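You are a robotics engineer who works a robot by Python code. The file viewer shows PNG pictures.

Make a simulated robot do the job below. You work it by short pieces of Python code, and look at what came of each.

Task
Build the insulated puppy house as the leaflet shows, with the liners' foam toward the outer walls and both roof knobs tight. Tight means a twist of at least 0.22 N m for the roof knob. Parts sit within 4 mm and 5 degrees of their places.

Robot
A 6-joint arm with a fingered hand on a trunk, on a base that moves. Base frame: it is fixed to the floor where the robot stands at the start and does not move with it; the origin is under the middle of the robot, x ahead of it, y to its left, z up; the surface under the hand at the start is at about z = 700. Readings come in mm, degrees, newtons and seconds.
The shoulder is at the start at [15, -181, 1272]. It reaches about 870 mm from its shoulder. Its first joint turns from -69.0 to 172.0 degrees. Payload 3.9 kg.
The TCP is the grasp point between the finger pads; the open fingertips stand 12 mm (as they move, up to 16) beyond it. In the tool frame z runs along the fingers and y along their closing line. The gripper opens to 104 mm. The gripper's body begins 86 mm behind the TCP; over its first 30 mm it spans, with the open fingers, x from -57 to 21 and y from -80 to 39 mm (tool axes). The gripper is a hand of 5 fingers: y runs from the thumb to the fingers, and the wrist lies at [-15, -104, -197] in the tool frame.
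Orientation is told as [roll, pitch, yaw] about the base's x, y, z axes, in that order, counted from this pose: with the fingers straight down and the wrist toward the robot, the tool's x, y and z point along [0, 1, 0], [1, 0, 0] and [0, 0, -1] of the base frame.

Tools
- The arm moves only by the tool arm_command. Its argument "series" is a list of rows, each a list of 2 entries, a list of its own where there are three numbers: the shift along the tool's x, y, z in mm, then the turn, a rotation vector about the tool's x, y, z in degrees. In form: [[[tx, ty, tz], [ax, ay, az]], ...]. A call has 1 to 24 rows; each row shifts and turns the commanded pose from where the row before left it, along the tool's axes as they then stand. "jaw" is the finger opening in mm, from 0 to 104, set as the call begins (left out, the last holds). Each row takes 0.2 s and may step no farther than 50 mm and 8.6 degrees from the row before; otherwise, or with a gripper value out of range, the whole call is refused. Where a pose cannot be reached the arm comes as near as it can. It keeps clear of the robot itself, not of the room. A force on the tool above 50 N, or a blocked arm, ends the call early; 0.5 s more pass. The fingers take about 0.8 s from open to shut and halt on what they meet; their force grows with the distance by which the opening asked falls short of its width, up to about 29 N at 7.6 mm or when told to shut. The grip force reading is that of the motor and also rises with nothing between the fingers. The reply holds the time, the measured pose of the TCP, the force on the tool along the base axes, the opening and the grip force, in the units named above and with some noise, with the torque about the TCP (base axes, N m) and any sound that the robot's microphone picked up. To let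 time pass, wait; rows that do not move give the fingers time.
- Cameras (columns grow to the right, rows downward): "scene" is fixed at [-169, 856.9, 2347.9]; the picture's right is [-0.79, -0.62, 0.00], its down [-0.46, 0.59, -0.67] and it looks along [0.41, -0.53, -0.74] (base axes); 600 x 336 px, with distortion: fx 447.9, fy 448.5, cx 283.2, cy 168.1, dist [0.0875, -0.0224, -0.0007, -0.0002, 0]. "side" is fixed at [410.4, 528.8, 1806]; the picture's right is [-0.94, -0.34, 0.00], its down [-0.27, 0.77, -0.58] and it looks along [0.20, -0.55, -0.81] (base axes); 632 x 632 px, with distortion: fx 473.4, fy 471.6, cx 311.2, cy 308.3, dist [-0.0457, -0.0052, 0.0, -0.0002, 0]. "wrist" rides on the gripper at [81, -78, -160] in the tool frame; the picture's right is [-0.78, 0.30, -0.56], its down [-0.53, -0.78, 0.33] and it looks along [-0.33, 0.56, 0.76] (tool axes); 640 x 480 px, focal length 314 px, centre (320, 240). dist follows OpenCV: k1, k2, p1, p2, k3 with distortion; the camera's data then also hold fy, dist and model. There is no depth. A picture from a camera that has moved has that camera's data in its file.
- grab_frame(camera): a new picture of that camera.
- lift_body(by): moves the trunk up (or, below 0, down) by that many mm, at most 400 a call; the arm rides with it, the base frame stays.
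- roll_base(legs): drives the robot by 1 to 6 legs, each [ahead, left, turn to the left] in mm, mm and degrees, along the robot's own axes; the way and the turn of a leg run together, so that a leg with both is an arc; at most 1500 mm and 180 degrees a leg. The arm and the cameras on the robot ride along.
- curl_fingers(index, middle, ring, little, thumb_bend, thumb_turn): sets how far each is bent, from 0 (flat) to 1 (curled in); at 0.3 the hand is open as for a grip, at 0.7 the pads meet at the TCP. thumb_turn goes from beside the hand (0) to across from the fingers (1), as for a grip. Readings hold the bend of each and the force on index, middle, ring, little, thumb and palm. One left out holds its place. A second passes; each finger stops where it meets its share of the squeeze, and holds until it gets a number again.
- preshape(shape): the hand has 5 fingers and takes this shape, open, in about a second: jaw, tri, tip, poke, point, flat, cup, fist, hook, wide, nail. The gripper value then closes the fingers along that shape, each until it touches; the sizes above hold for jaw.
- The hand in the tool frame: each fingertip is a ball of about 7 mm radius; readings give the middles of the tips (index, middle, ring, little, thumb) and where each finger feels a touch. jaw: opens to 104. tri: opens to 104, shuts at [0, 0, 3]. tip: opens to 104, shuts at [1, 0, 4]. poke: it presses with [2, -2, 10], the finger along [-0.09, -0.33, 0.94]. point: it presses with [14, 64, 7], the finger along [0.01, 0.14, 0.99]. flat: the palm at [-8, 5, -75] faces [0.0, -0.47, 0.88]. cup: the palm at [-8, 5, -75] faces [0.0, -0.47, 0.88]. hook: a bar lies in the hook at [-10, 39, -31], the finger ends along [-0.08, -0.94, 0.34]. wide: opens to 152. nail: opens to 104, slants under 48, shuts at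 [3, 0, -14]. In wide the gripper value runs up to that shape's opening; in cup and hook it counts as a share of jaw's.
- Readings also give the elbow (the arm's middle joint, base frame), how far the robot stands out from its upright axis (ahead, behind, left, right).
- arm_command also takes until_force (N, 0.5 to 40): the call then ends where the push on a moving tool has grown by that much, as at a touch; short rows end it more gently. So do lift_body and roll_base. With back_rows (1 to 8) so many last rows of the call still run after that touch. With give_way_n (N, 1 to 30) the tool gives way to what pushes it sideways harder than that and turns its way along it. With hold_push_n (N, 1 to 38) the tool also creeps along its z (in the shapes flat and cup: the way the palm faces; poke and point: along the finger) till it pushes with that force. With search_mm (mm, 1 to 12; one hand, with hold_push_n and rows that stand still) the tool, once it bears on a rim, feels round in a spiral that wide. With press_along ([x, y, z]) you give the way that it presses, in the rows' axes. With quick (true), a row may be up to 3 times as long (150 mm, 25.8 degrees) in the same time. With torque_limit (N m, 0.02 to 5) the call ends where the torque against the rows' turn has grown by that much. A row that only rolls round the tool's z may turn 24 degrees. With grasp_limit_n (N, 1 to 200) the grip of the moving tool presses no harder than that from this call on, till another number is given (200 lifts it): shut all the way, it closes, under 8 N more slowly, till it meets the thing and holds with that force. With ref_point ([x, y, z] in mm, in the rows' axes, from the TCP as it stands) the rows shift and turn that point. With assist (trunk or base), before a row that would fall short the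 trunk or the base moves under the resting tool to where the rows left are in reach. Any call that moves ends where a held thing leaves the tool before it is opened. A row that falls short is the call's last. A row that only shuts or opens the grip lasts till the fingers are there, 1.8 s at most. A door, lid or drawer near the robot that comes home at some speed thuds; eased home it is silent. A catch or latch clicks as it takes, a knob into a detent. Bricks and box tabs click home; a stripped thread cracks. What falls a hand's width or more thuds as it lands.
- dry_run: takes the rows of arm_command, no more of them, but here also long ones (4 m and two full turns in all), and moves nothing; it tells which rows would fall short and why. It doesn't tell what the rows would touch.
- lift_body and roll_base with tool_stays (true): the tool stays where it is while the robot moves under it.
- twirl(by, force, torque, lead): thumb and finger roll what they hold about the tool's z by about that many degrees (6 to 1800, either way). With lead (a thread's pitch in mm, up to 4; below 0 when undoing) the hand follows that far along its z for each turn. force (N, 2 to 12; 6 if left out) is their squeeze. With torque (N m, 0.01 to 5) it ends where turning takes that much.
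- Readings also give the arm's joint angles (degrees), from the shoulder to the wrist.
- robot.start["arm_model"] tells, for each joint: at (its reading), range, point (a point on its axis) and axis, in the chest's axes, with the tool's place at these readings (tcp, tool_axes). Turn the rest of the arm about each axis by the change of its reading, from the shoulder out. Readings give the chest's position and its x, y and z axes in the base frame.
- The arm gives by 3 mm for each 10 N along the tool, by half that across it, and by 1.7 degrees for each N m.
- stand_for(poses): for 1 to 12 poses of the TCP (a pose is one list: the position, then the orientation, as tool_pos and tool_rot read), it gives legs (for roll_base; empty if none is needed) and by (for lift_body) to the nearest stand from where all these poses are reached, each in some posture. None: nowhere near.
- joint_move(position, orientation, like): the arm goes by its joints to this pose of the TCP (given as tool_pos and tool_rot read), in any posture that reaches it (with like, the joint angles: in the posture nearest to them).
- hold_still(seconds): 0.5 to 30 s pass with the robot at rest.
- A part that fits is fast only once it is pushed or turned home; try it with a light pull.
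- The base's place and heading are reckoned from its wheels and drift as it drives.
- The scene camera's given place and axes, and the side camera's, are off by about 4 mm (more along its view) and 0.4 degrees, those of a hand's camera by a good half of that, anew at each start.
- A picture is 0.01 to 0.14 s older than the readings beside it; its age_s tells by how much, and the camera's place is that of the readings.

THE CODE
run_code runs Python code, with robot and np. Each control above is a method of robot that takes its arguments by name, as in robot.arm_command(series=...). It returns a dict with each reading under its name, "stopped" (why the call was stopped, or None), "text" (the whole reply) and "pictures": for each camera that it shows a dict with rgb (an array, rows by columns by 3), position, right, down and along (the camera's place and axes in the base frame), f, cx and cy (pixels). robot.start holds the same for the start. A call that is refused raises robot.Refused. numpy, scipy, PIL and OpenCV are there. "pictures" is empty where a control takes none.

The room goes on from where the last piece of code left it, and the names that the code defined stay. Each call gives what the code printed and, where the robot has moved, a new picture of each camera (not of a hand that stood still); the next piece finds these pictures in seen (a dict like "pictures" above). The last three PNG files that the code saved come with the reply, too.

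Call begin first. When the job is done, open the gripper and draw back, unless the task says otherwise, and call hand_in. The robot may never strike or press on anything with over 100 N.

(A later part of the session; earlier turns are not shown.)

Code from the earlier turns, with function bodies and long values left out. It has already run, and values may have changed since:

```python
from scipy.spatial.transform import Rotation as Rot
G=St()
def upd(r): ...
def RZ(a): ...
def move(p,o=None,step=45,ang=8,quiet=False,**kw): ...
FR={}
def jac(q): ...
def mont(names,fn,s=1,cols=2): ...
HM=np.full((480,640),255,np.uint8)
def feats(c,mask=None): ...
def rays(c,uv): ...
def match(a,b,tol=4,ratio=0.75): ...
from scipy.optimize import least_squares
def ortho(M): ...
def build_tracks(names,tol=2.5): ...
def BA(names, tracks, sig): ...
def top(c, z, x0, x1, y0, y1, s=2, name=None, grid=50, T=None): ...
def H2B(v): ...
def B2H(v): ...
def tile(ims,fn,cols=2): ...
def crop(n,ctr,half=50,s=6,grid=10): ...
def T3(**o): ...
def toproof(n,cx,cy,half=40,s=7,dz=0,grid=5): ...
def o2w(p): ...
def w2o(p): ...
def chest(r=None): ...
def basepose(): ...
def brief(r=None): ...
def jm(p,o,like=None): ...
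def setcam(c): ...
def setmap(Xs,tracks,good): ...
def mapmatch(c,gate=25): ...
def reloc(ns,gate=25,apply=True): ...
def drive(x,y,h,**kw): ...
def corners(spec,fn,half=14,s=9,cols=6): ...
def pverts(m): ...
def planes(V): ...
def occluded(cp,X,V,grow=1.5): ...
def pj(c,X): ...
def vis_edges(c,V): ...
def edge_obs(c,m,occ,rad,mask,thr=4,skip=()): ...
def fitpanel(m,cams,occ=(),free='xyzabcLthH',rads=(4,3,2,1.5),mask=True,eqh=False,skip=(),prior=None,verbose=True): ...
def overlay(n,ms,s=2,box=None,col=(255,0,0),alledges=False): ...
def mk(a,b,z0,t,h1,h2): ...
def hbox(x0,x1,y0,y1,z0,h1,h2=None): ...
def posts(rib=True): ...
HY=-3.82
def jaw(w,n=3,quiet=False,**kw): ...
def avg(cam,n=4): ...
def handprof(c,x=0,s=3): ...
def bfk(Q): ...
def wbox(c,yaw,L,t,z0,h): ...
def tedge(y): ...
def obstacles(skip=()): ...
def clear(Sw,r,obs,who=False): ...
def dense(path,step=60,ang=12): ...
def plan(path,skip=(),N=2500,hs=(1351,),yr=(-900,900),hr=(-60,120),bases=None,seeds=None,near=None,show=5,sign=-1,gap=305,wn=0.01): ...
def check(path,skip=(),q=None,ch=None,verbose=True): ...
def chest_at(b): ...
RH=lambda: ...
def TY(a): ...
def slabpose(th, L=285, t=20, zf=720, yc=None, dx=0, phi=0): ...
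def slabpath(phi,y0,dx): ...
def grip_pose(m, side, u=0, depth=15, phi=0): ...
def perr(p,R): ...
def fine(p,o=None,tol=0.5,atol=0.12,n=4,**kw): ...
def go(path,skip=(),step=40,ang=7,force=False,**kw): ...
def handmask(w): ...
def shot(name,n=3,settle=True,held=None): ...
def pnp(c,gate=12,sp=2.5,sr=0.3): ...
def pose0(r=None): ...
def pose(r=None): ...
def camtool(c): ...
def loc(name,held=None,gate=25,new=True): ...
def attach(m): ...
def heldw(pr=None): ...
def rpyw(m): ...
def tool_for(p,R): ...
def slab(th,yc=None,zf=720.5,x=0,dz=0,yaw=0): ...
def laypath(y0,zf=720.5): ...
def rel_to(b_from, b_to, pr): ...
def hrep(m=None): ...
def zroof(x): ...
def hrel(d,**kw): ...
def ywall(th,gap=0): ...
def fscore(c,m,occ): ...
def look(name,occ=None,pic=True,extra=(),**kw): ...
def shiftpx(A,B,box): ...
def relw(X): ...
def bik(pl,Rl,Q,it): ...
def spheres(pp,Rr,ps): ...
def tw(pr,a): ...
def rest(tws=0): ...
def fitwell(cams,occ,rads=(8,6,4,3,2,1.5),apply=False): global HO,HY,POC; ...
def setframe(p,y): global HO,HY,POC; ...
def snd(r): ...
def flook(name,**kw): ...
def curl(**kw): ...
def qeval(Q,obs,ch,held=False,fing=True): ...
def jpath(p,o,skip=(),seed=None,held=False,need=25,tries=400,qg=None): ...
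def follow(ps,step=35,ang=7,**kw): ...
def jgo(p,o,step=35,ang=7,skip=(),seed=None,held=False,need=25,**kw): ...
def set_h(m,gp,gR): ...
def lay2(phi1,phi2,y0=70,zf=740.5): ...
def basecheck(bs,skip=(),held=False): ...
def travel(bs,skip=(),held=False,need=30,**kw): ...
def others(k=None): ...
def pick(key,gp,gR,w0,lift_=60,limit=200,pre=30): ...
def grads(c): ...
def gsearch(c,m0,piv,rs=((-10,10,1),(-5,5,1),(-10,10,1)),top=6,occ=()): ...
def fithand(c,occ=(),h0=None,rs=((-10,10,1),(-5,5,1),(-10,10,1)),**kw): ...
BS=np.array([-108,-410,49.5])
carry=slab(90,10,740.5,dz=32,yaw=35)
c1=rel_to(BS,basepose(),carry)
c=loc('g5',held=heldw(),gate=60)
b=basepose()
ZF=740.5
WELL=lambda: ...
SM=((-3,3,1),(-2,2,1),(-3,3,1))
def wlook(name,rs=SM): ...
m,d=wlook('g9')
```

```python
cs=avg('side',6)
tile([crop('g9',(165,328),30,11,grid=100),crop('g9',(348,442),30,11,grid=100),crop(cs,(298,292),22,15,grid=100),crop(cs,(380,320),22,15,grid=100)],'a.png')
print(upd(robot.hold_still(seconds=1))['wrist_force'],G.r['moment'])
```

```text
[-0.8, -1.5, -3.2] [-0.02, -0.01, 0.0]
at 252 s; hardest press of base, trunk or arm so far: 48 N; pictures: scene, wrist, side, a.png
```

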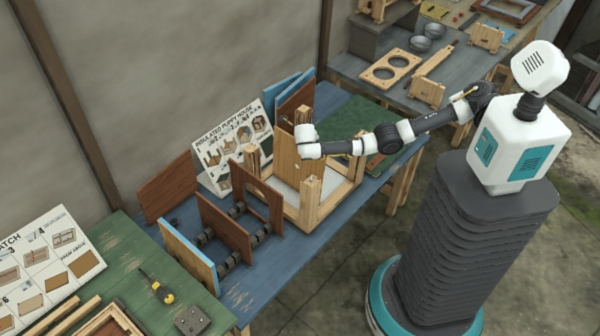

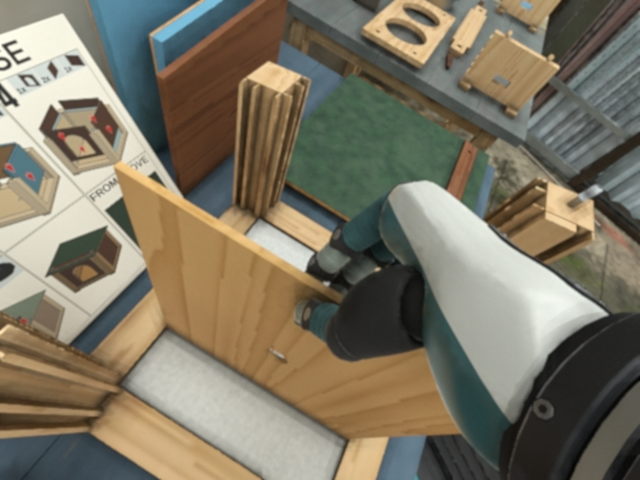

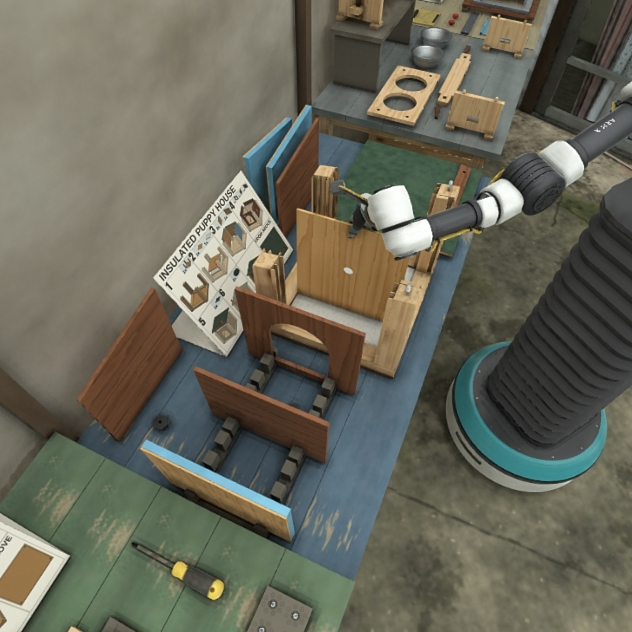

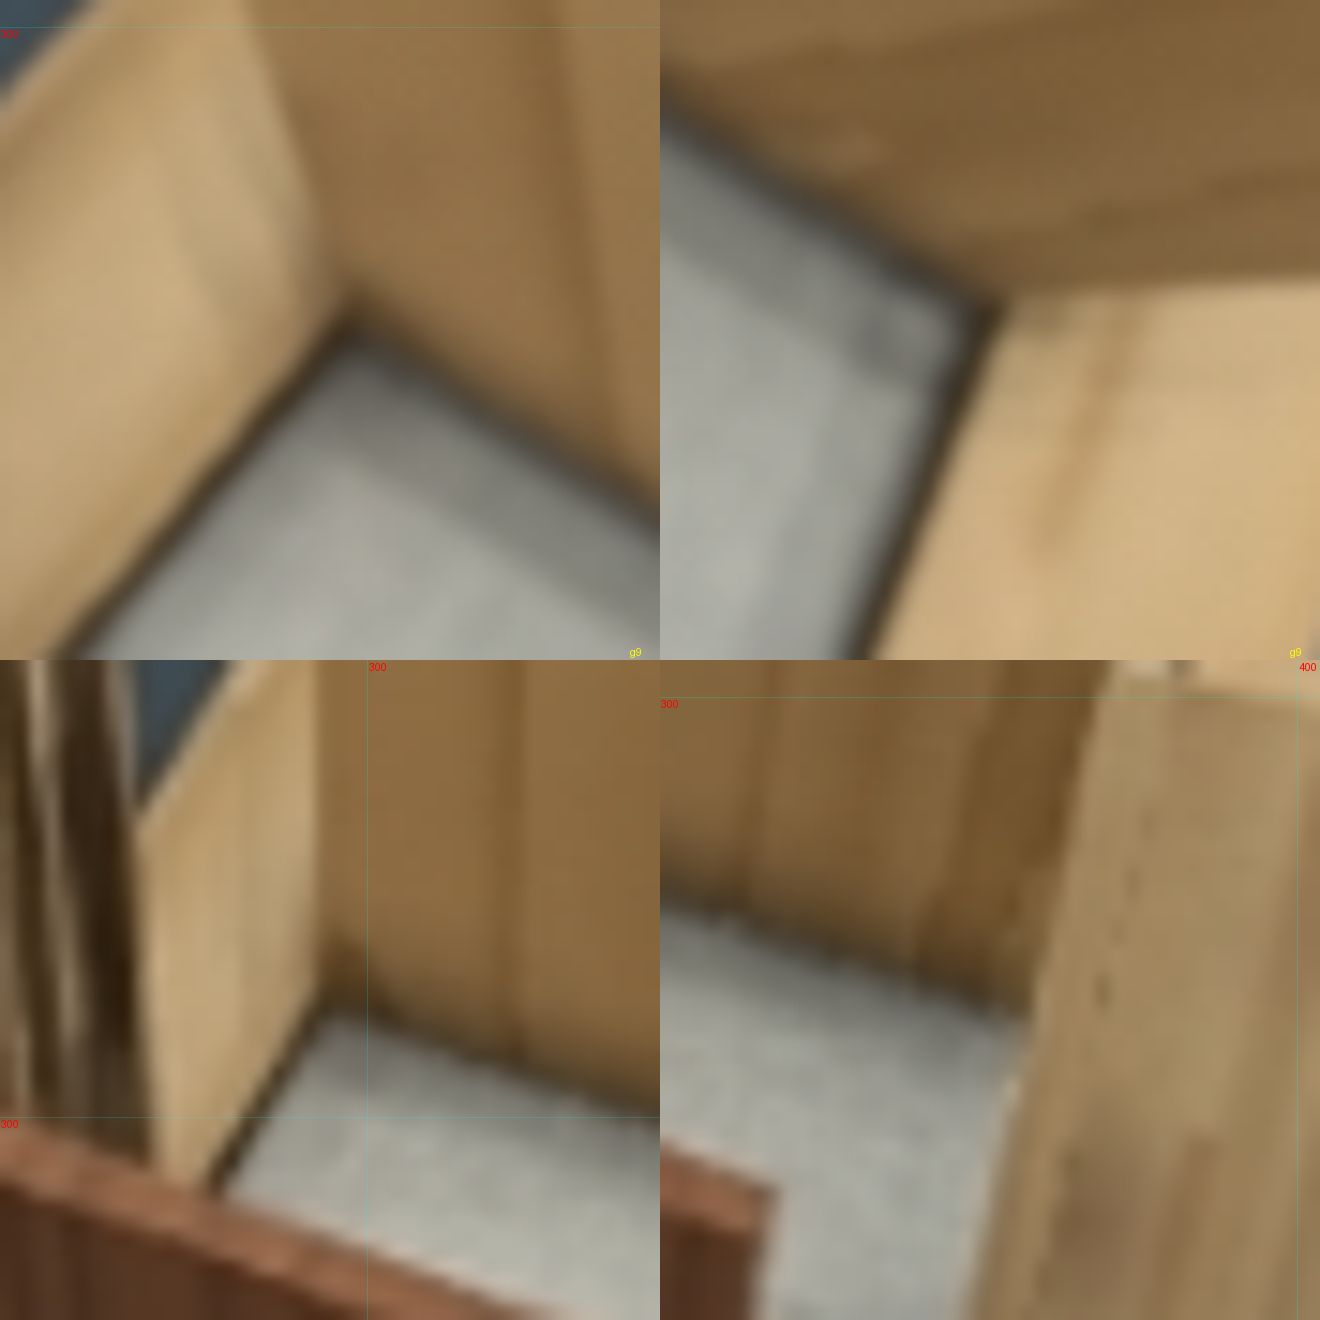

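```python
def F(t=0.6):
    r=upd(robot.hold_still(seconds=t));f=RZ(G.D[2]-HY)@np.array(r['wrist_force']);print('F(H)',f,'M(H)',(RZ(G.D[2]-HY)@np.array(r['moment'])).round(2).tolist(),'tcp H',B2H(pose()[0]));return f
r=hrel([0,0,-8],step=2,until_force=4);F()
m,d=wlook('g10')
```

```text
t 252.6 pos [ 587.7 -235.1 1023.5] H [   5.1   47.  1023.5] rot [ 19.1   0.8 -84.1] F [-1.2, 0.5, -1.2] M [-0.01, -0.02, 0.01] open 0.0 gf 29.1 ff [16.0, 8.0, 3.9, 0.0, 27.9, 0.0] J [  56    5    0   36  -37 -101  132] | stop: stopped in row 3: the force on the tool changed by as much as was asked; the commanded pose now lies on the row's line, as far along as the tool got
   >> stopped in row 3: the force on the tool changed by as much as was asked; the commanded pose now lies on the row's line, as far along as the tool got
F(H) [-0.4 -0.4 -1.4] M(H) [-0.01, -0.02, 0.01] tcp H [   4.9   47.  1023.4]
reloc n 136 inl 113 med 0.56 shift at cam [-1.3  0.5] yaw 0.02
D [-13.19, -39.69, -6.1] base [-112.2 -407.4   49.6]
pnp n 130 med 0.45 dp [ 2.5 -1.2 -0. ] dr [0.13, 0.19, -0.04]
tool corr [ 3.9 -1.5  1.8] [0.0, 0.19, -0.01]
scores [107, 104, 107, 53, 104, 69, 89]
in hand: TCP in panel [  1.1  -0.4 283.3] turn since last (panel axes) [0.04, -0.2, 0.17] bottom shift [0.8 0.3 0.2]
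held: bottom ends [-142.1   68.9  745.2] [138.3  69.  738.9] top ends [-135.3   45.6 1044.5] [ 145.    45.7 1038.2] rpy(H) [4.46, 1.29, 0.01]
fit n 73 med 0.17 p [ 578.9 -280.9  720.7] rpy [0.0, 0.0, -4.05] d [282.9 303.3  26.   26. ] sd {'x': 0.2, 'y': 0.1, 'c': 0.3}
frame shift (H) [-0.6  0.7] yaw change -0.25
x off vs seen well -1.3
at 254 s; hardest press of base, trunk or arm so far: 48 N; pictures: scene, wrist, side, a.png
```

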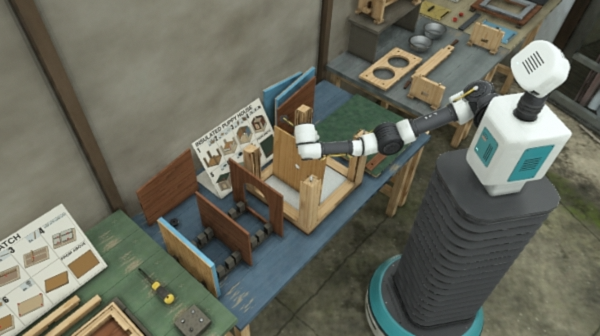

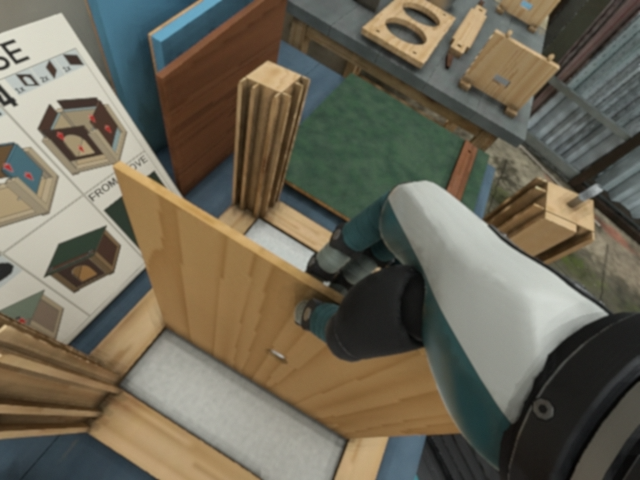

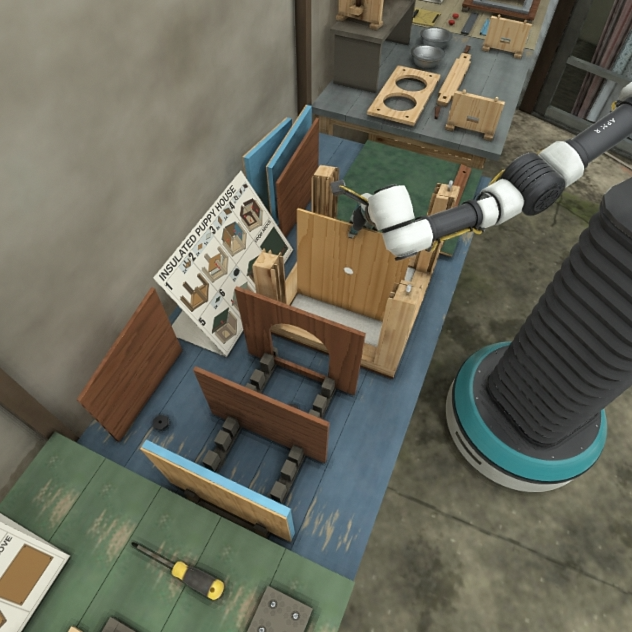

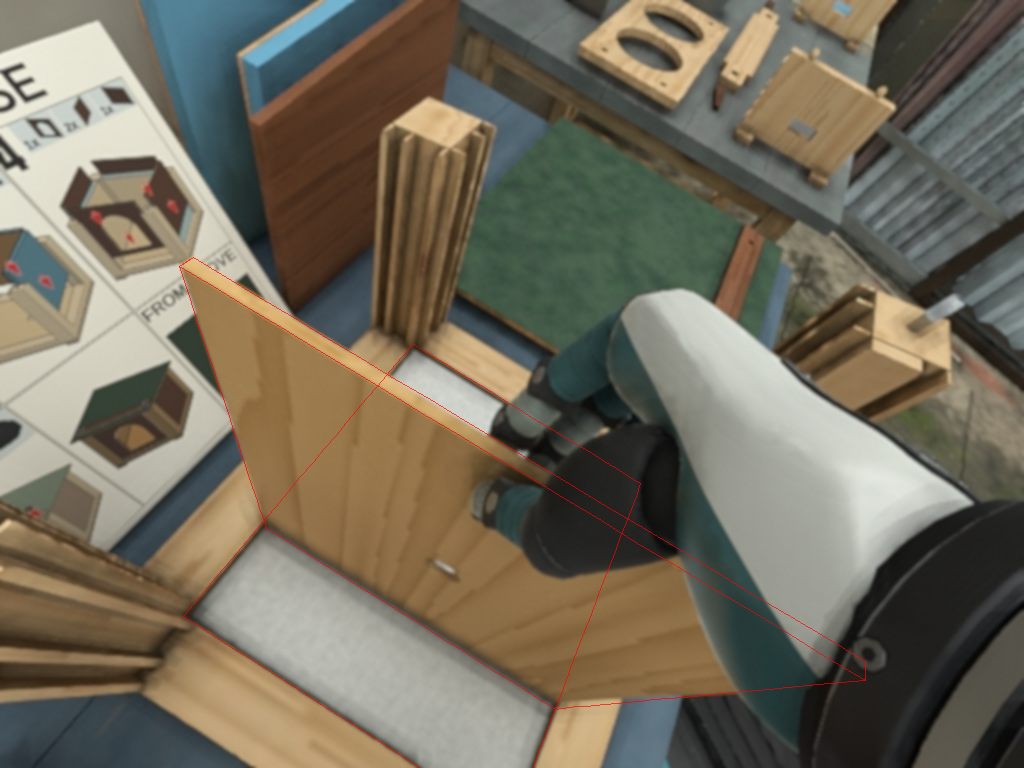

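```python
def fitpanel(m,cams,occ=(),free='xyzabcLthH',rads=(4,3,2,1.5),mask=True,eqh=False,skip=(),prior=None,verbose=True):
    m={k:np.array(v,float) for k,v in m.items()};keys='xyzabcLthH';fi=[keys.index(k) for k in free]
    def app(x):
        y=np.zeros(10);y[fi]=x
        if eqh:y[9]=y[8]
        return {'p':m['p']+m['R']@y[:3],'R':m['R']@Rot.from_rotvec(y[3:6]/200).as_matrix(),'d':m['d']+y[6:]}
    cs=[FR[n] if isinstance(n,str) else n for n in cams]
    for rad in rads:
        ob=[(c,edge_obs(c,m,occ,rad,(c.get('mask',HM) if mask and 'dist' not in c else None),skip=skip)) for c in cs];ob=[(c,o) for c,o in ob if len(o)]
        def res(x):
            mm=app(x);V=pverts(mm);r=[]
            for c,o in ob:
                a=V[o[:,0].astype(int)];b=V[o[:,1].astype(int)]
                r.append(((pj(c,a+o[:,2:3]*(b-a))-o[:,3:5])*o[:,5:7]).sum(1)*o[:,7])
            if prior is not None: r.append(np.tile((mm['R'].T@(prior[0]-mm['p'])-prior[1])*0.1,prior[2]))
            return np.concatenate(r+[x*0.03])
        s=least_squares(res,np.zeros(len(fi)),loss='cauchy',f_scale=0.5)
        m=app(s.x)
    if verbose:
        r=s.fun[:-len(fi)];sd=0.5*np.sqrt(np.diag(np.linalg.inv(s.jac.T@s.jac)))
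        print('fit n',len(r),'med %.2f'%np.median(np.abs(r)),'p',m['p'],'rpy',Rot.from_matrix(m['R']).as_euler('xyz',degrees=True).round(2).tolist(),'d',m['d'],'sd',dict(zip(free,sd.round(1).tolist())))
    return m
G.pin=None
def _fithand(c,rads=(6,4,3,2,1.5),occ=(),h0=None,starts=((0,0,0),),free='xyzabc'):
    p,R=camtool(c);h0=h0 or G.h;out=[]
    m0={'p':p+R@h0['p'],'R':R@h0['R'],'d':h0['d'].copy()}
    if G.pin is not None: m0['p']=p-m0['R']@G.pin
    for s in starts:
        Rw=m0['R']@Rot.from_rotvec(np.radians(s)).as_matrix()@m0['R'].T
        m=fitpanel({'p':p+Rw@(m0['p']-p),'R':Rw@m0['R'],'d':m0['d']},[c],occ,free=free,rads=rads,verbose=False,prior=None if G.pin is None else (p,G.pin,60))
        out.append((fscore(c,m,occ),m))
    print('scores',[int(s) for s,_ in out],end=' ');m=max(out,key=lambda t:t[0])[1]
    h={'p':R.T@(m['p']-p),'R':R.T@m['R'],'d':m['d'].copy()}
    dr=np.degrees(Rot.from_matrix(h0['R'].T@h['R']).as_rotvec())
    print('TCP in panel',h['R'].T@(-h['p']),'turn since last',dr.round(2).tolist())
    G.h=h;return m
G.pin=np.array([3.4,-1.4,281.5])
m=fithand(FR['g10'],occ=others(),rs=SM);hrep(m)
Y0=66
pth=[slab(t,Y0,ZF) for t in (80,70)]+[tw(slab(60,Y0,ZF),-5),tw(slab(50,Y0,ZF),-10),tw(slab(48,110,ZF),-15),tw(slab(46,None,ZF),-18)]+[tw(slab(t,None,ZF),-19) for t in (40,30,20,11)]
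check(pth,skip=('sill','foamF'))
```

```text
scores [102, 103, 103, 52, 52, 102, 81] TCP in panel [  2.1  -0.6 282.7] turn since last [-0.02, -0.12, 0.15]
held: bottom ends [-142.5   68.7  745.5] [137.9  69.4 739.8] top ends [-136.4   45.4 1044.8] [ 144.    46.2 1039.2] rpy(H) [4.44, 1.16, 0.16]
    [ 582.8 -262.4 1019.3] q [  46.    8.    0.   55.  -32. -105.  128.] ok True marg 10 det 1.46 clr 68 ('stud1', 9)
    [ 579.7 -310.  1007. ] q [  34.   16.    0.   76.  -17. -107.  130.] ok True marg 8 det 1.35 clr 66 ('post0', 3)
    [ 576.7 -354.7  986.6] q [  23.   28.    0.   87.    6. -106.  135.] ok True marg 8 det 1.04 clr 32 ('stud-1', 5)
    [ 574.  -395.3  958.7] q [ 10.  42.   0.  93.  31. -94. 142.] ok True marg 14 det 0.79 clr 37 ('stud-1', 6)
    [ 576.4 -358.9  952.3] q [ 19.  36.   0.  85.  29. -97. 135.] ok True marg 18 det 0.87 clr 33 ('stud-1', 6)
    [ 578.4 -328.7  945.6] q [ 24.  32.   0.  79.  27. -97. 130.] ok True marg 18 det 1.07 clr 22 ('stud-1', 5)
    [ 577.1 -348.6  924.1] q [ 17.  38.   0.  81.  37. -88. 131.] ok True marg 27 det 0.99 clr 24 ('stud-1', 6)
    [ 575.3 -376.2  884. ] q [  8.  43.   0.  79.  52. -70. 128.] ok True marg 36 det 0.89 clr 21 ('stud-1', 7)
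    [ 573.9 -396.4  839.5] q [  5.  44.   0.  68.  67. -56. 114.] ok True marg 50 det 0.79 clr 16 ('post0', 8)
    [ 573.2 -407.7  796.9] q [ 13.  41.   0.  46.  84. -52.  88.] ok True marg 44 det 0.53 clr 27 ('post0', 8)
at 254 s; hardest press of base, trunk or arm so far: 48 N; pictures: none, as the robot has not moved
```

```python
hrel([0,0,2],quiet=True);hrel([3.5,0,0]);F()
m,d=wlook('g11')
V=np.array([B2H(v) for v in pverts(m)])
if V[:2,0].mean()>-140.8:
    r=move(*slab(85.5,66,ZF,x=0.5,dz=0),step=2,ang=0.4,until_force=4);F()
    m,d=wlook('g12')
```

```text
t 254.7 pos [ 593.7 -236.4 1028.4] H [  11.2   46.  1028.4] rot [ 19.2   0.8 -84.1] F [-1.3, -0.1, -2.6] M [-0.02, 0.03, -0.01] open 0.0 gf 28.6 ff [15.9, 7.9, 3.8, 0.0, 27.4, 0.1] J [  56    5    0   35  -37 -100  132] | stop: None
F(H) [-0.8  0.5 -1.5] M(H) [0.0, 0.02, 0.0] tcp H [  11.1   46.  1028.4]
reloc n 126 inl 113 med 0.56 shift at cam [ 3.2 -2. ] yaw -0.13
D [-9.71, -40.32, -6.23] base [-109.6 -407.9   49.5]
pnp n 123 med 0.41 dp [0.8 0.4 1.4] dr [0.01, 0.18, -0.05]
tool corr [-0.   0.8 -0.4] [-0.04, 0.19, 0.18]
scores [97, 97, 100, 93, 93, 56, 94] TCP in panel [  1.8  -0.7 282.8] turn since last [-0.24, 0.87, -0.24]
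held: bottom ends [-142.3   67.6  749.7] [137.9  67.3 739.3] top ends [-131.2   45.9 1049. ] [ 149.    45.6 1038.6] rpy(H) [4.14, 2.13, -0.06]
fit n 74 med 0.15 p [ 579.1 -281.   720.7] rpy [0.0, 0.0, -4.09] d [282.9 303.3  26.   26. ] sd {'x': 0.3, 'y': 0.1, 'c': 0.3}
frame shift (H) [-0.5  0.6] yaw change -0.29
x off vs seen well -1.8
at 256 s; hardest press of base, trunk or arm so far: 48 N; pictures: scene, wrist, side, a.png
```

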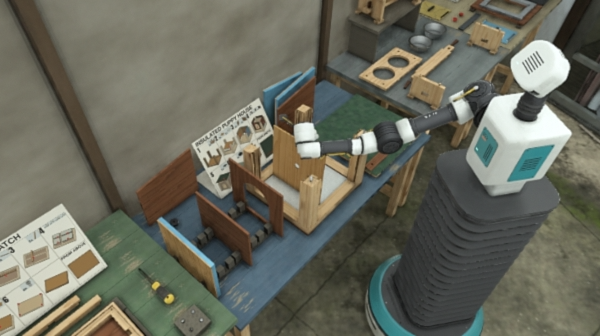

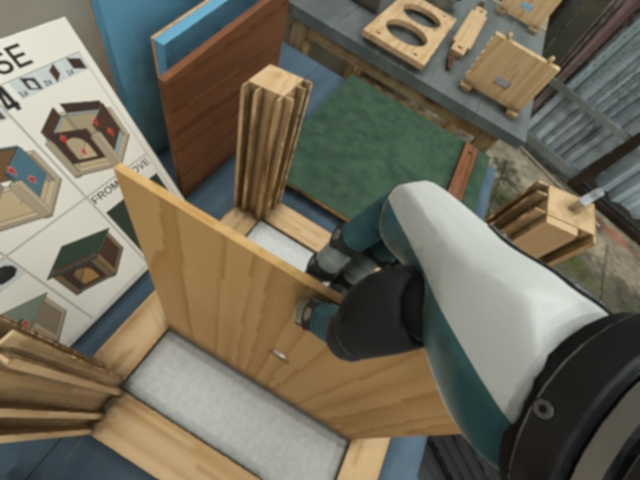

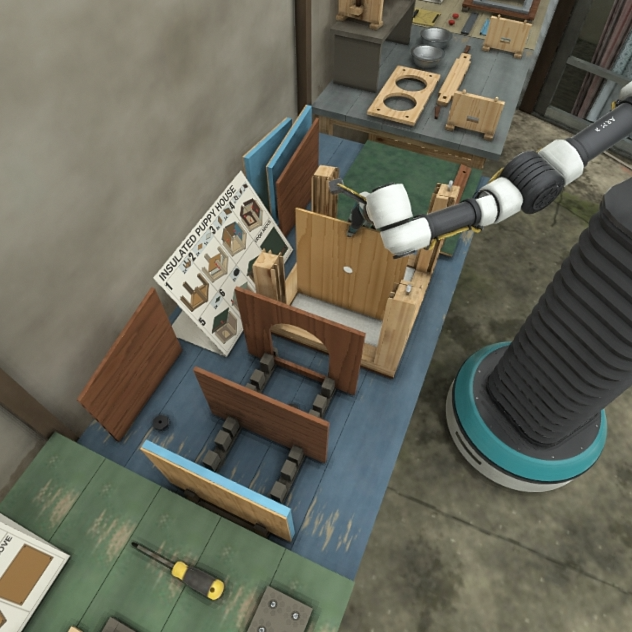

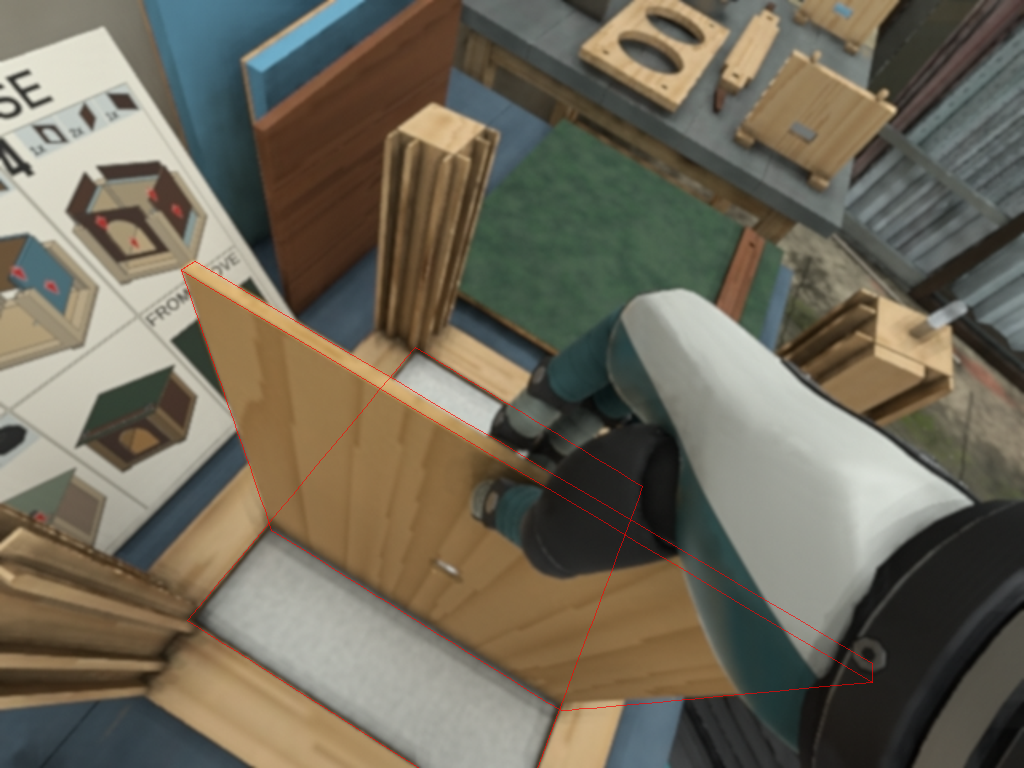

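```python
tile([overlay('g11',[m,WELL()],7,(110,270,210,370)),overlay('g11',[m,WELL()],7,(320,385,420,480)),overlay('g11',[m],7,(95,145,195,245)),overlay('g11',[m],7,(390,385,490,480))],'a.png')
```

```text
at 256 s; hardest press of base, trunk or arm so far: 48 N; pictures: a.png
```

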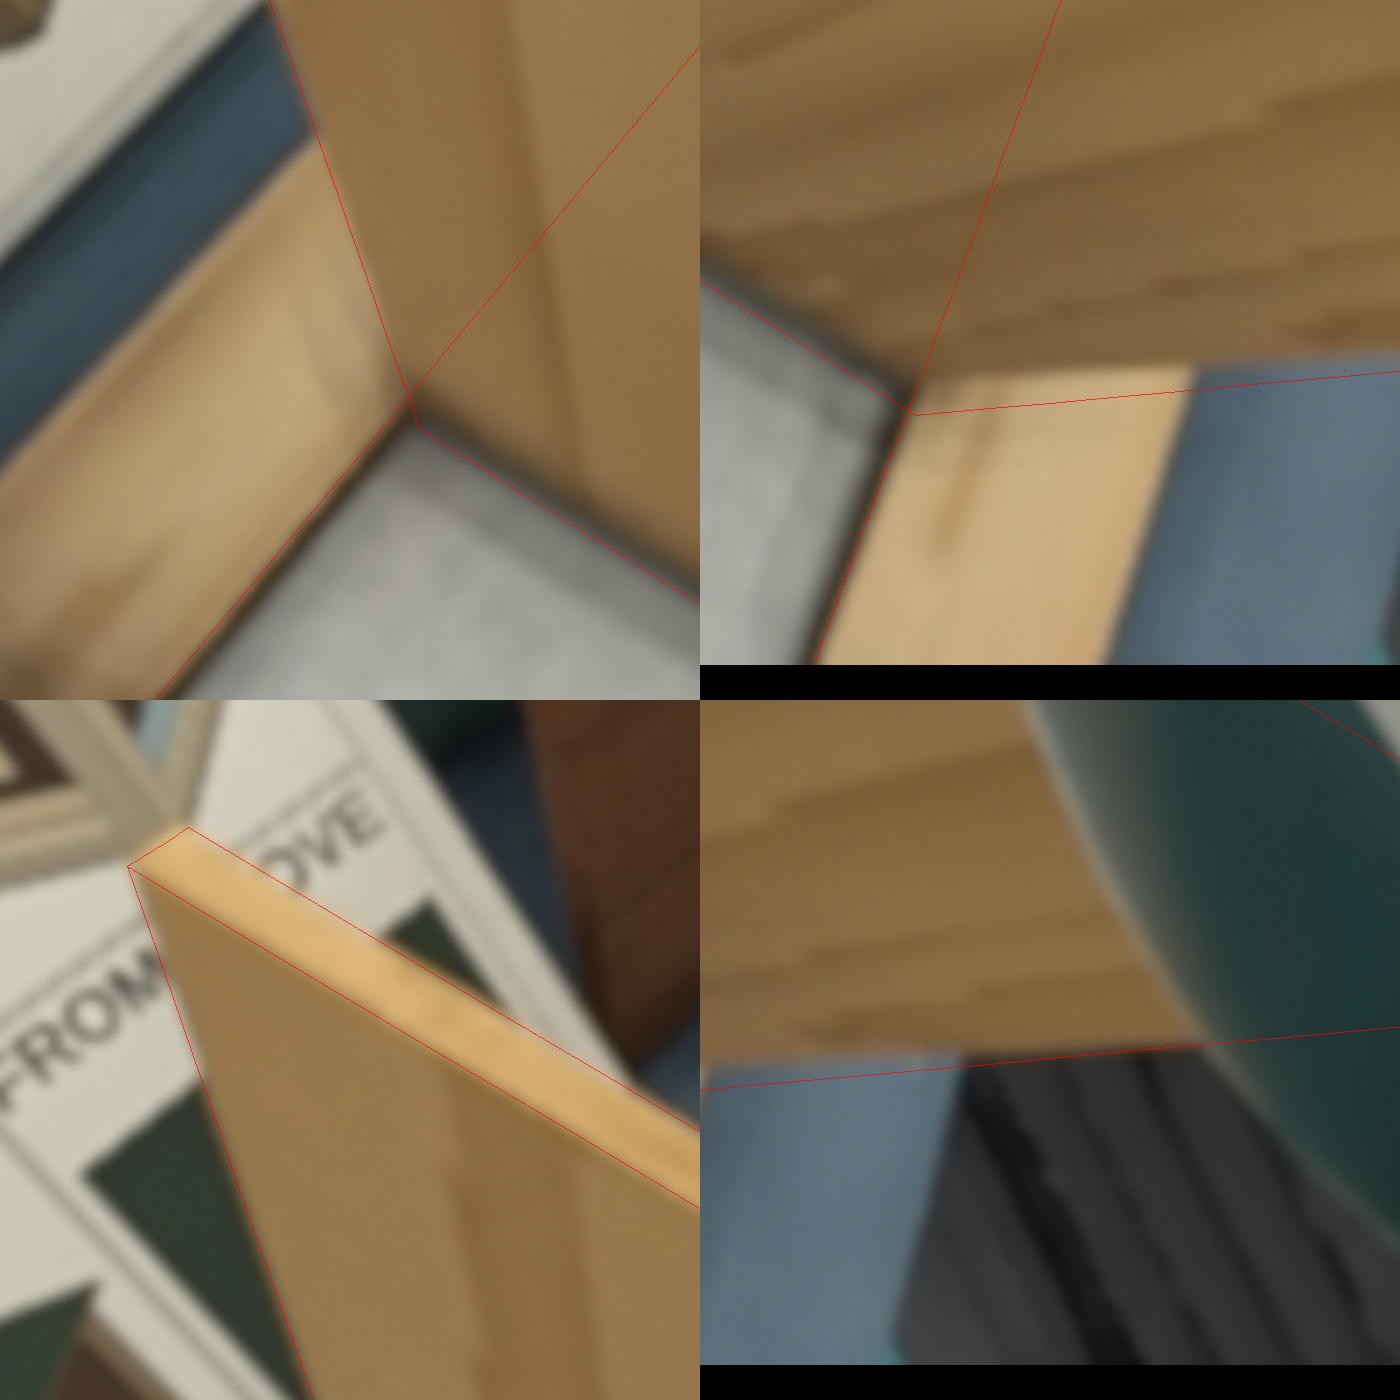

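```python
BOT=[(0,2),(1,3),(0,1),(2,3)];G.skip=()
def fscore(c,m,occ):
    o=edge_obs(c,m,occ,2,c.get('mask',HM),skip=G.skip)
    if len(o)==0: return 0
    V=pverts(m);a=V[o[:,0].astype(int)];b=V[o[:,1].astype(int)]
    r=((pj(c,a+o[:,2:3]*(b-a))-o[:,3:5])*o[:,5:7]).sum(1)
    return float((o[:,7]*np.exp(-(r/0.5)**2)).sum())
def _fithand(c,rads=(6,4,3,2,1.5),occ=(),h0=None,starts=((0,0,0),),free='xyzabc'):
    p,R=camtool(c);h0=h0 or G.h;out=[]
    m0={'p':p+R@h0['p'],'R':R@h0['R'],'d':h0['d'].copy()}
    if G.pin is not None: m0['p']=p-m0['R']@G.pin
    for s in starts:
        Rw=m0['R']@Rot.from_rotvec(np.radians(s)).as_matrix()@m0['R'].T
        m=fitpanel({'p':p+Rw@(m0['p']-p),'R':Rw@m0['R'],'d':m0['d']},[c],occ,free=free,rads=rads,verbose=False,skip=G.skip,prior=None if G.pin is None else (p,G.pin,60))
        out.append((fscore(c,m,occ),m))
    print('scores',[int(s) for s,_ in out],end=' ');m=max(out,key=lambda t:t[0])[1]
    h={'p':R.T@(m['p']-p),'R':R.T@m['R'],'d':m['d'].copy()}
    dr=np.degrees(Rot.from_matrix(h0['R'].T@h['R']).as_rotvec())
    print('TCP in panel',h['R'].T@(-h['p']),'turn since last',dr.round(2).tolist())
    G.h=h;return m
G.skip=BOT
for n in ('g7','g8','g10','g11'):
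    m=fithand(FR[n],occ=others(),rs=SM);hrep(m)
tile([overlay('g11',[m,WELL()],7,(110,270,210,370)),overlay('g11',[m,WELL()],7,(320,385,420,480))],'a.png')
```

```text
scores [93, 93, 93, 39, 93, 63, 28] TCP in panel [  3.8  -1.5 281.8] turn since last [-0.52, -1.53, 0.09]
held: bottom ends [-141.4   65.4  757. ] [139.   65.  754.4] top ends [-138.7   46.5 1056.7] [ 141.7   46.1 1054.1] rpy(H) [3.6, 0.52, -0.08]
scores [89, 89, 64, 89, 51, 89, 89] TCP in panel [  3.7  -1.4 281.8] turn since last [-0.27, 0.23, 0.01]
held: bottom ends [-142.4   63.9  750.8] [138.   63.8 746.9] top ends [-138.3   46.2 1050.6] [ 142.1   46.2 1046.7] rpy(H) [3.37, 0.79, -0.02]
scores [88, 88, 88, 60, 88, 46, 53] TCP in panel [  3.9  -1.4 281.8] turn since last [0.22, -0.61, 0.33]
held: bottom ends [-139.1   65.1  743.4] [141.3  66.5 743. ] top ends [-138.5   46.1 1043.1] [ 141.9   47.5 1042.7] rpy(H) [3.63, 0.1, 0.29]
scores [91, 91, 91, 40, 62, 52, 53] TCP in panel [  3.8  -1.5 281.9] turn since last [-0.28, 0.81, -0.14]
held: bottom ends [-138.9   63.5  747.5] [141.5  64.3 742.6] top ends [-133.6   46.3 1047.3] [ 146.8   47.1 1042.3] rpy(H) [3.29, 1.01, 0.15]
at 256 s; hardest press of base, trunk or arm so far: 48 N; pictures: a.png
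```

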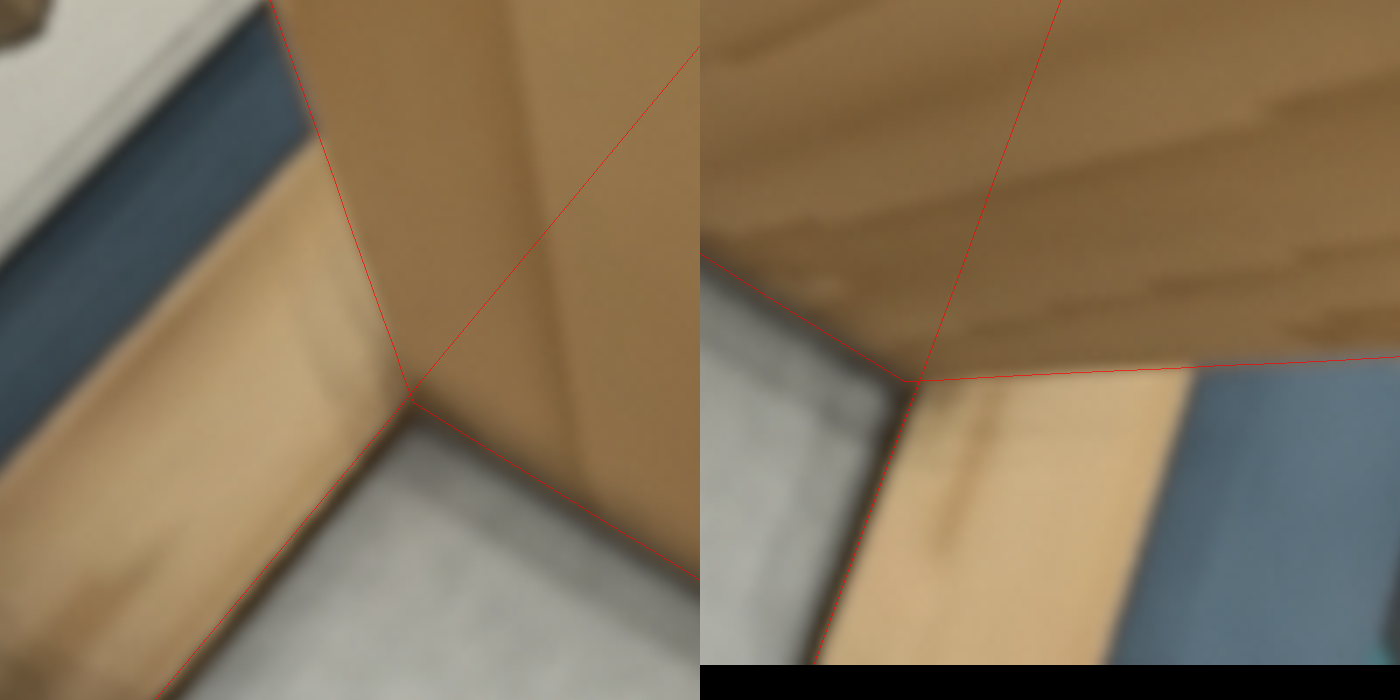

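```python
ZF=742.3;G.pin=np.array([3.8,-1.45,281.8]);Y0=63
move(*slab(86,Y0,ZF,x=0.5),step=2,ang=.5,quiet=True);F()
go([slab(80,Y0,ZF),slab(70,Y0,ZF)],skip=('sill','foamF'),step=8,ang=1.5,until_force=7);F()
m,d=wlook('g12',rs=((-6,6,1),(-3,3,1),(-4,4,1)))
```

```text
F(H) [ 0.8 -0.8  0. ] M(H) [0.01, -0.02, 0.01] tcp H [   4.1   47.1 1021.3]
    [ 584.3 -266.2 1020.2] q [  45.    9.    0.   58.  -31. -105.  128.] ok True marg 10 det 1.47 clr 74 ('stud1', 9)
    [ 581.1 -313.6 1007.7] q [  33.   17.    0.   77.  -15. -107.  130.] ok True marg 8 det 1.32 clr 63 ('post0', 3)
t 261.7 pos [ 580.2 -317.8 1008.5] H [   3.1  -36.1 1008.5] rot [ 22.9  17.3 -84.2] F [0.9, -1.1, 3.2] M [0.03, 0.03, 0.01] open 0.0 gf 29.4 ff [17.5, 9.7, 2.0, 0.0, 28.9, 0.1] J [  33   17    0   77  -15 -107  131] | stop: None
F(H) [ 1.8 -1.5  3.8] M(H) [0.02, 0.03, 0.0] tcp H [   3.1  -35.9 1008.8]
reloc n 110 inl 93 med 0.37 shift at cam [-1.4  2. ] yaw 0.08
D [-11.45, -39.07, -6.16] base [-110.9 -406.7   49.5]
pnp n 108 med 0.37 dp [ 2.7 -0.   0.6] dr [0.02, 0.3, -0.04]
tool corr [ 2.6 -0.7  1. ] [0.2, 0.38, -0.02]
scores [40, 82, 53, 82, 82, 82, 29] TCP in panel [  3.7  -2.2 281.8] turn since last [-2.19, 0.12, 0.27]
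held: bottom ends [-140.3   55.4  743.9] [140.   54.8 742.8] top ends [-139.5  -38.6 1029.1] [ 140.9  -39.1 1028. ] rpy(H) [18.23, 0.22, -0.11]
fit n 88 med 0.20 p [ 579.2 -280.6  720.7] rpy [0.0, 0.0, -4.12] d [282.9 303.3  26.   26. ] sd {'x': 0.2, 'y': 0.1, 'c': 0.3}
frame shift (H) [-0.4  0.9] yaw change -0.32
x off vs seen well 0.2
at 263 s; hardest press of base, trunk or arm so far: 48 N; pictures: scene, wrist, side, a.png
```

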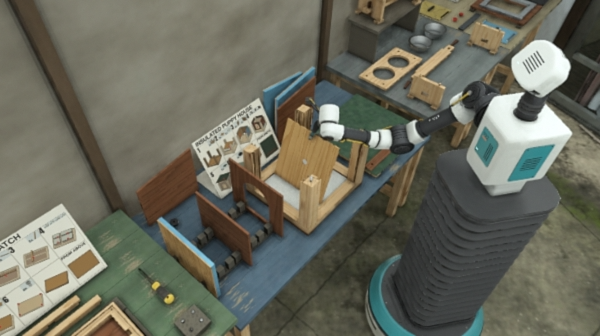

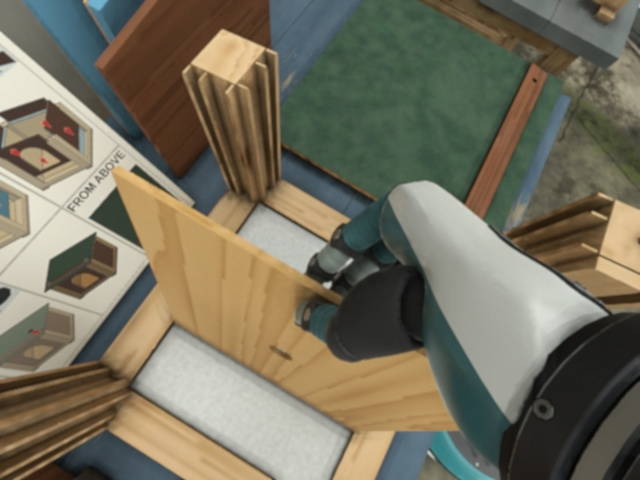

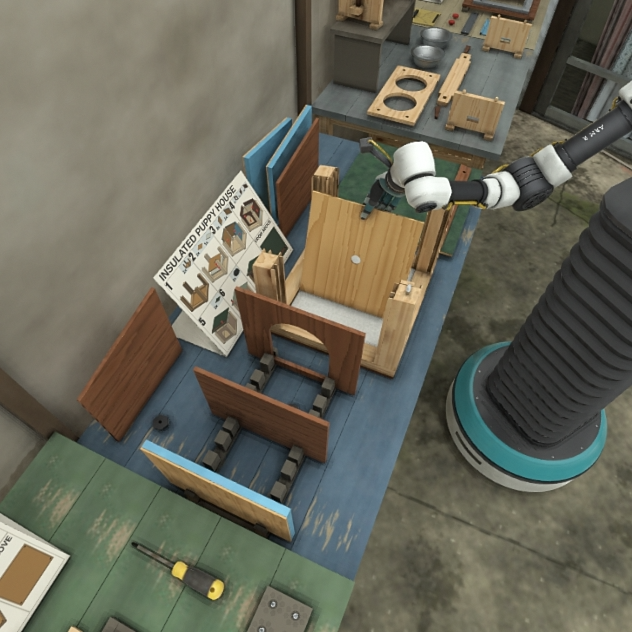

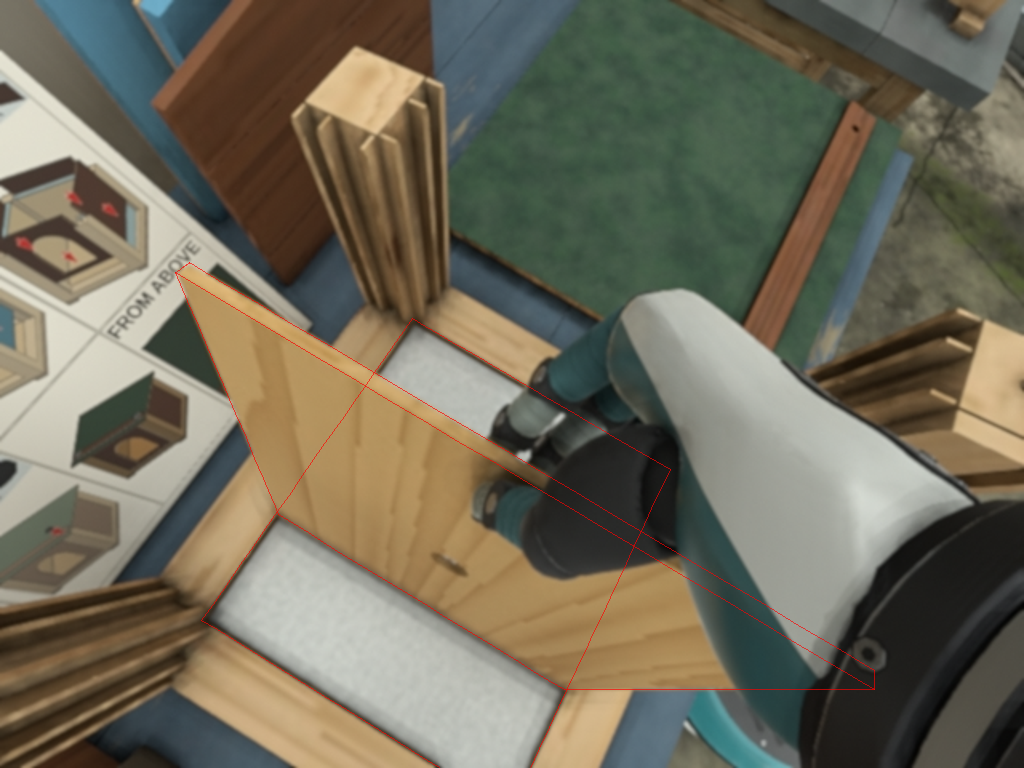

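```python
Y0=54
G.pin=np.array([3.8,-1.8,281.8])
go([tw(slab(63,Y0+2,ZF,dz=0.5),-4),tw(slab(54,Y0+4,ZF,dz=0.5),-9)],skip=('sill','foamF'),step=8,ang=1.5,until_force=10);F()
G.h={'p':TY(9)@G.h['p'],'R':TY(9)@G.h['R'],'d':G.h['d']};G.tw=-9
m,d=wlook('g13',rs=((-6,6,1),(-4,4,1),(-4,4,1)))
```

```text
[ 578.5 -352.8  994.4] q [  24.   28.    0.   88.    6. -106.  136.] ok True marg 8 det 1.03 clr 35 ('stud-1', 5)
    [ 576.1 -388.5  971.4] q [ 13.  41.   0.  94.  29. -97. 142.] ok True marg 12 det 0.79 clr 41 ('stud-1', 6)
t 266.9 pos [ 577.2 -389.9  972.9] H [   4.9 -108.2  972.9] rot [ 17.5  34.9 -82.7] F [5.4, -4.5, 6.4] M [0.01, -0.13, -0.11] open 0.0 gf 28.6 ff [18.5, 8.9, 1.7, 0.1, 28.3, 0.1] J [ 13  40   0  93  28 -98 142] | stop: None
F(H) [ 4.8 -5.   6.4] M(H) [-0.01, -0.1, -0.15] tcp H [   4.8 -108.3  973. ]
reloc n 57 inl 37 med 0.73 shift at cam [ 1.7 -0.1] yaw -0.05
D [-9.43, -38.61, -6.21] base [-109.2 -406.2   49.5]
pnp n 51 med 0.50 dp [ 1.  -0.7  0.9] dr [0.09, 0.19, 0.01]
tool corr [-0.  -0.1  0.5] [0.07, 0.21, 0.09]
scores [70, 70, 70, 39, 70, 21, 18] TCP in panel [  3.5  -2.  281.5] turn since last [-0.58, 0.48, -0.08]
held: bottom ends [-141.6   56.1  744.7] [138.8  56.4 742.8] top ends [-139.7 -117.2  989.9] [ 140.6 -116.9  988. ] rpy(H) [35.25, 0.39, 0.06]
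fit n 107 med 0.18 p [ 578.8 -280.5  720.7] rpy [0.0, 0.0, -4.2] d [282.9 303.3  26.   26. ] sd {'x': 0.2, 'y': 0.1, 'c': 0.3}
frame shift (H) [-0.8  1.1] yaw change -0.40
x off vs seen well -0.6
at 268 s; hardest press of base, trunk or arm so far: 48 N; pictures: scene, wrist, side, a.png
```

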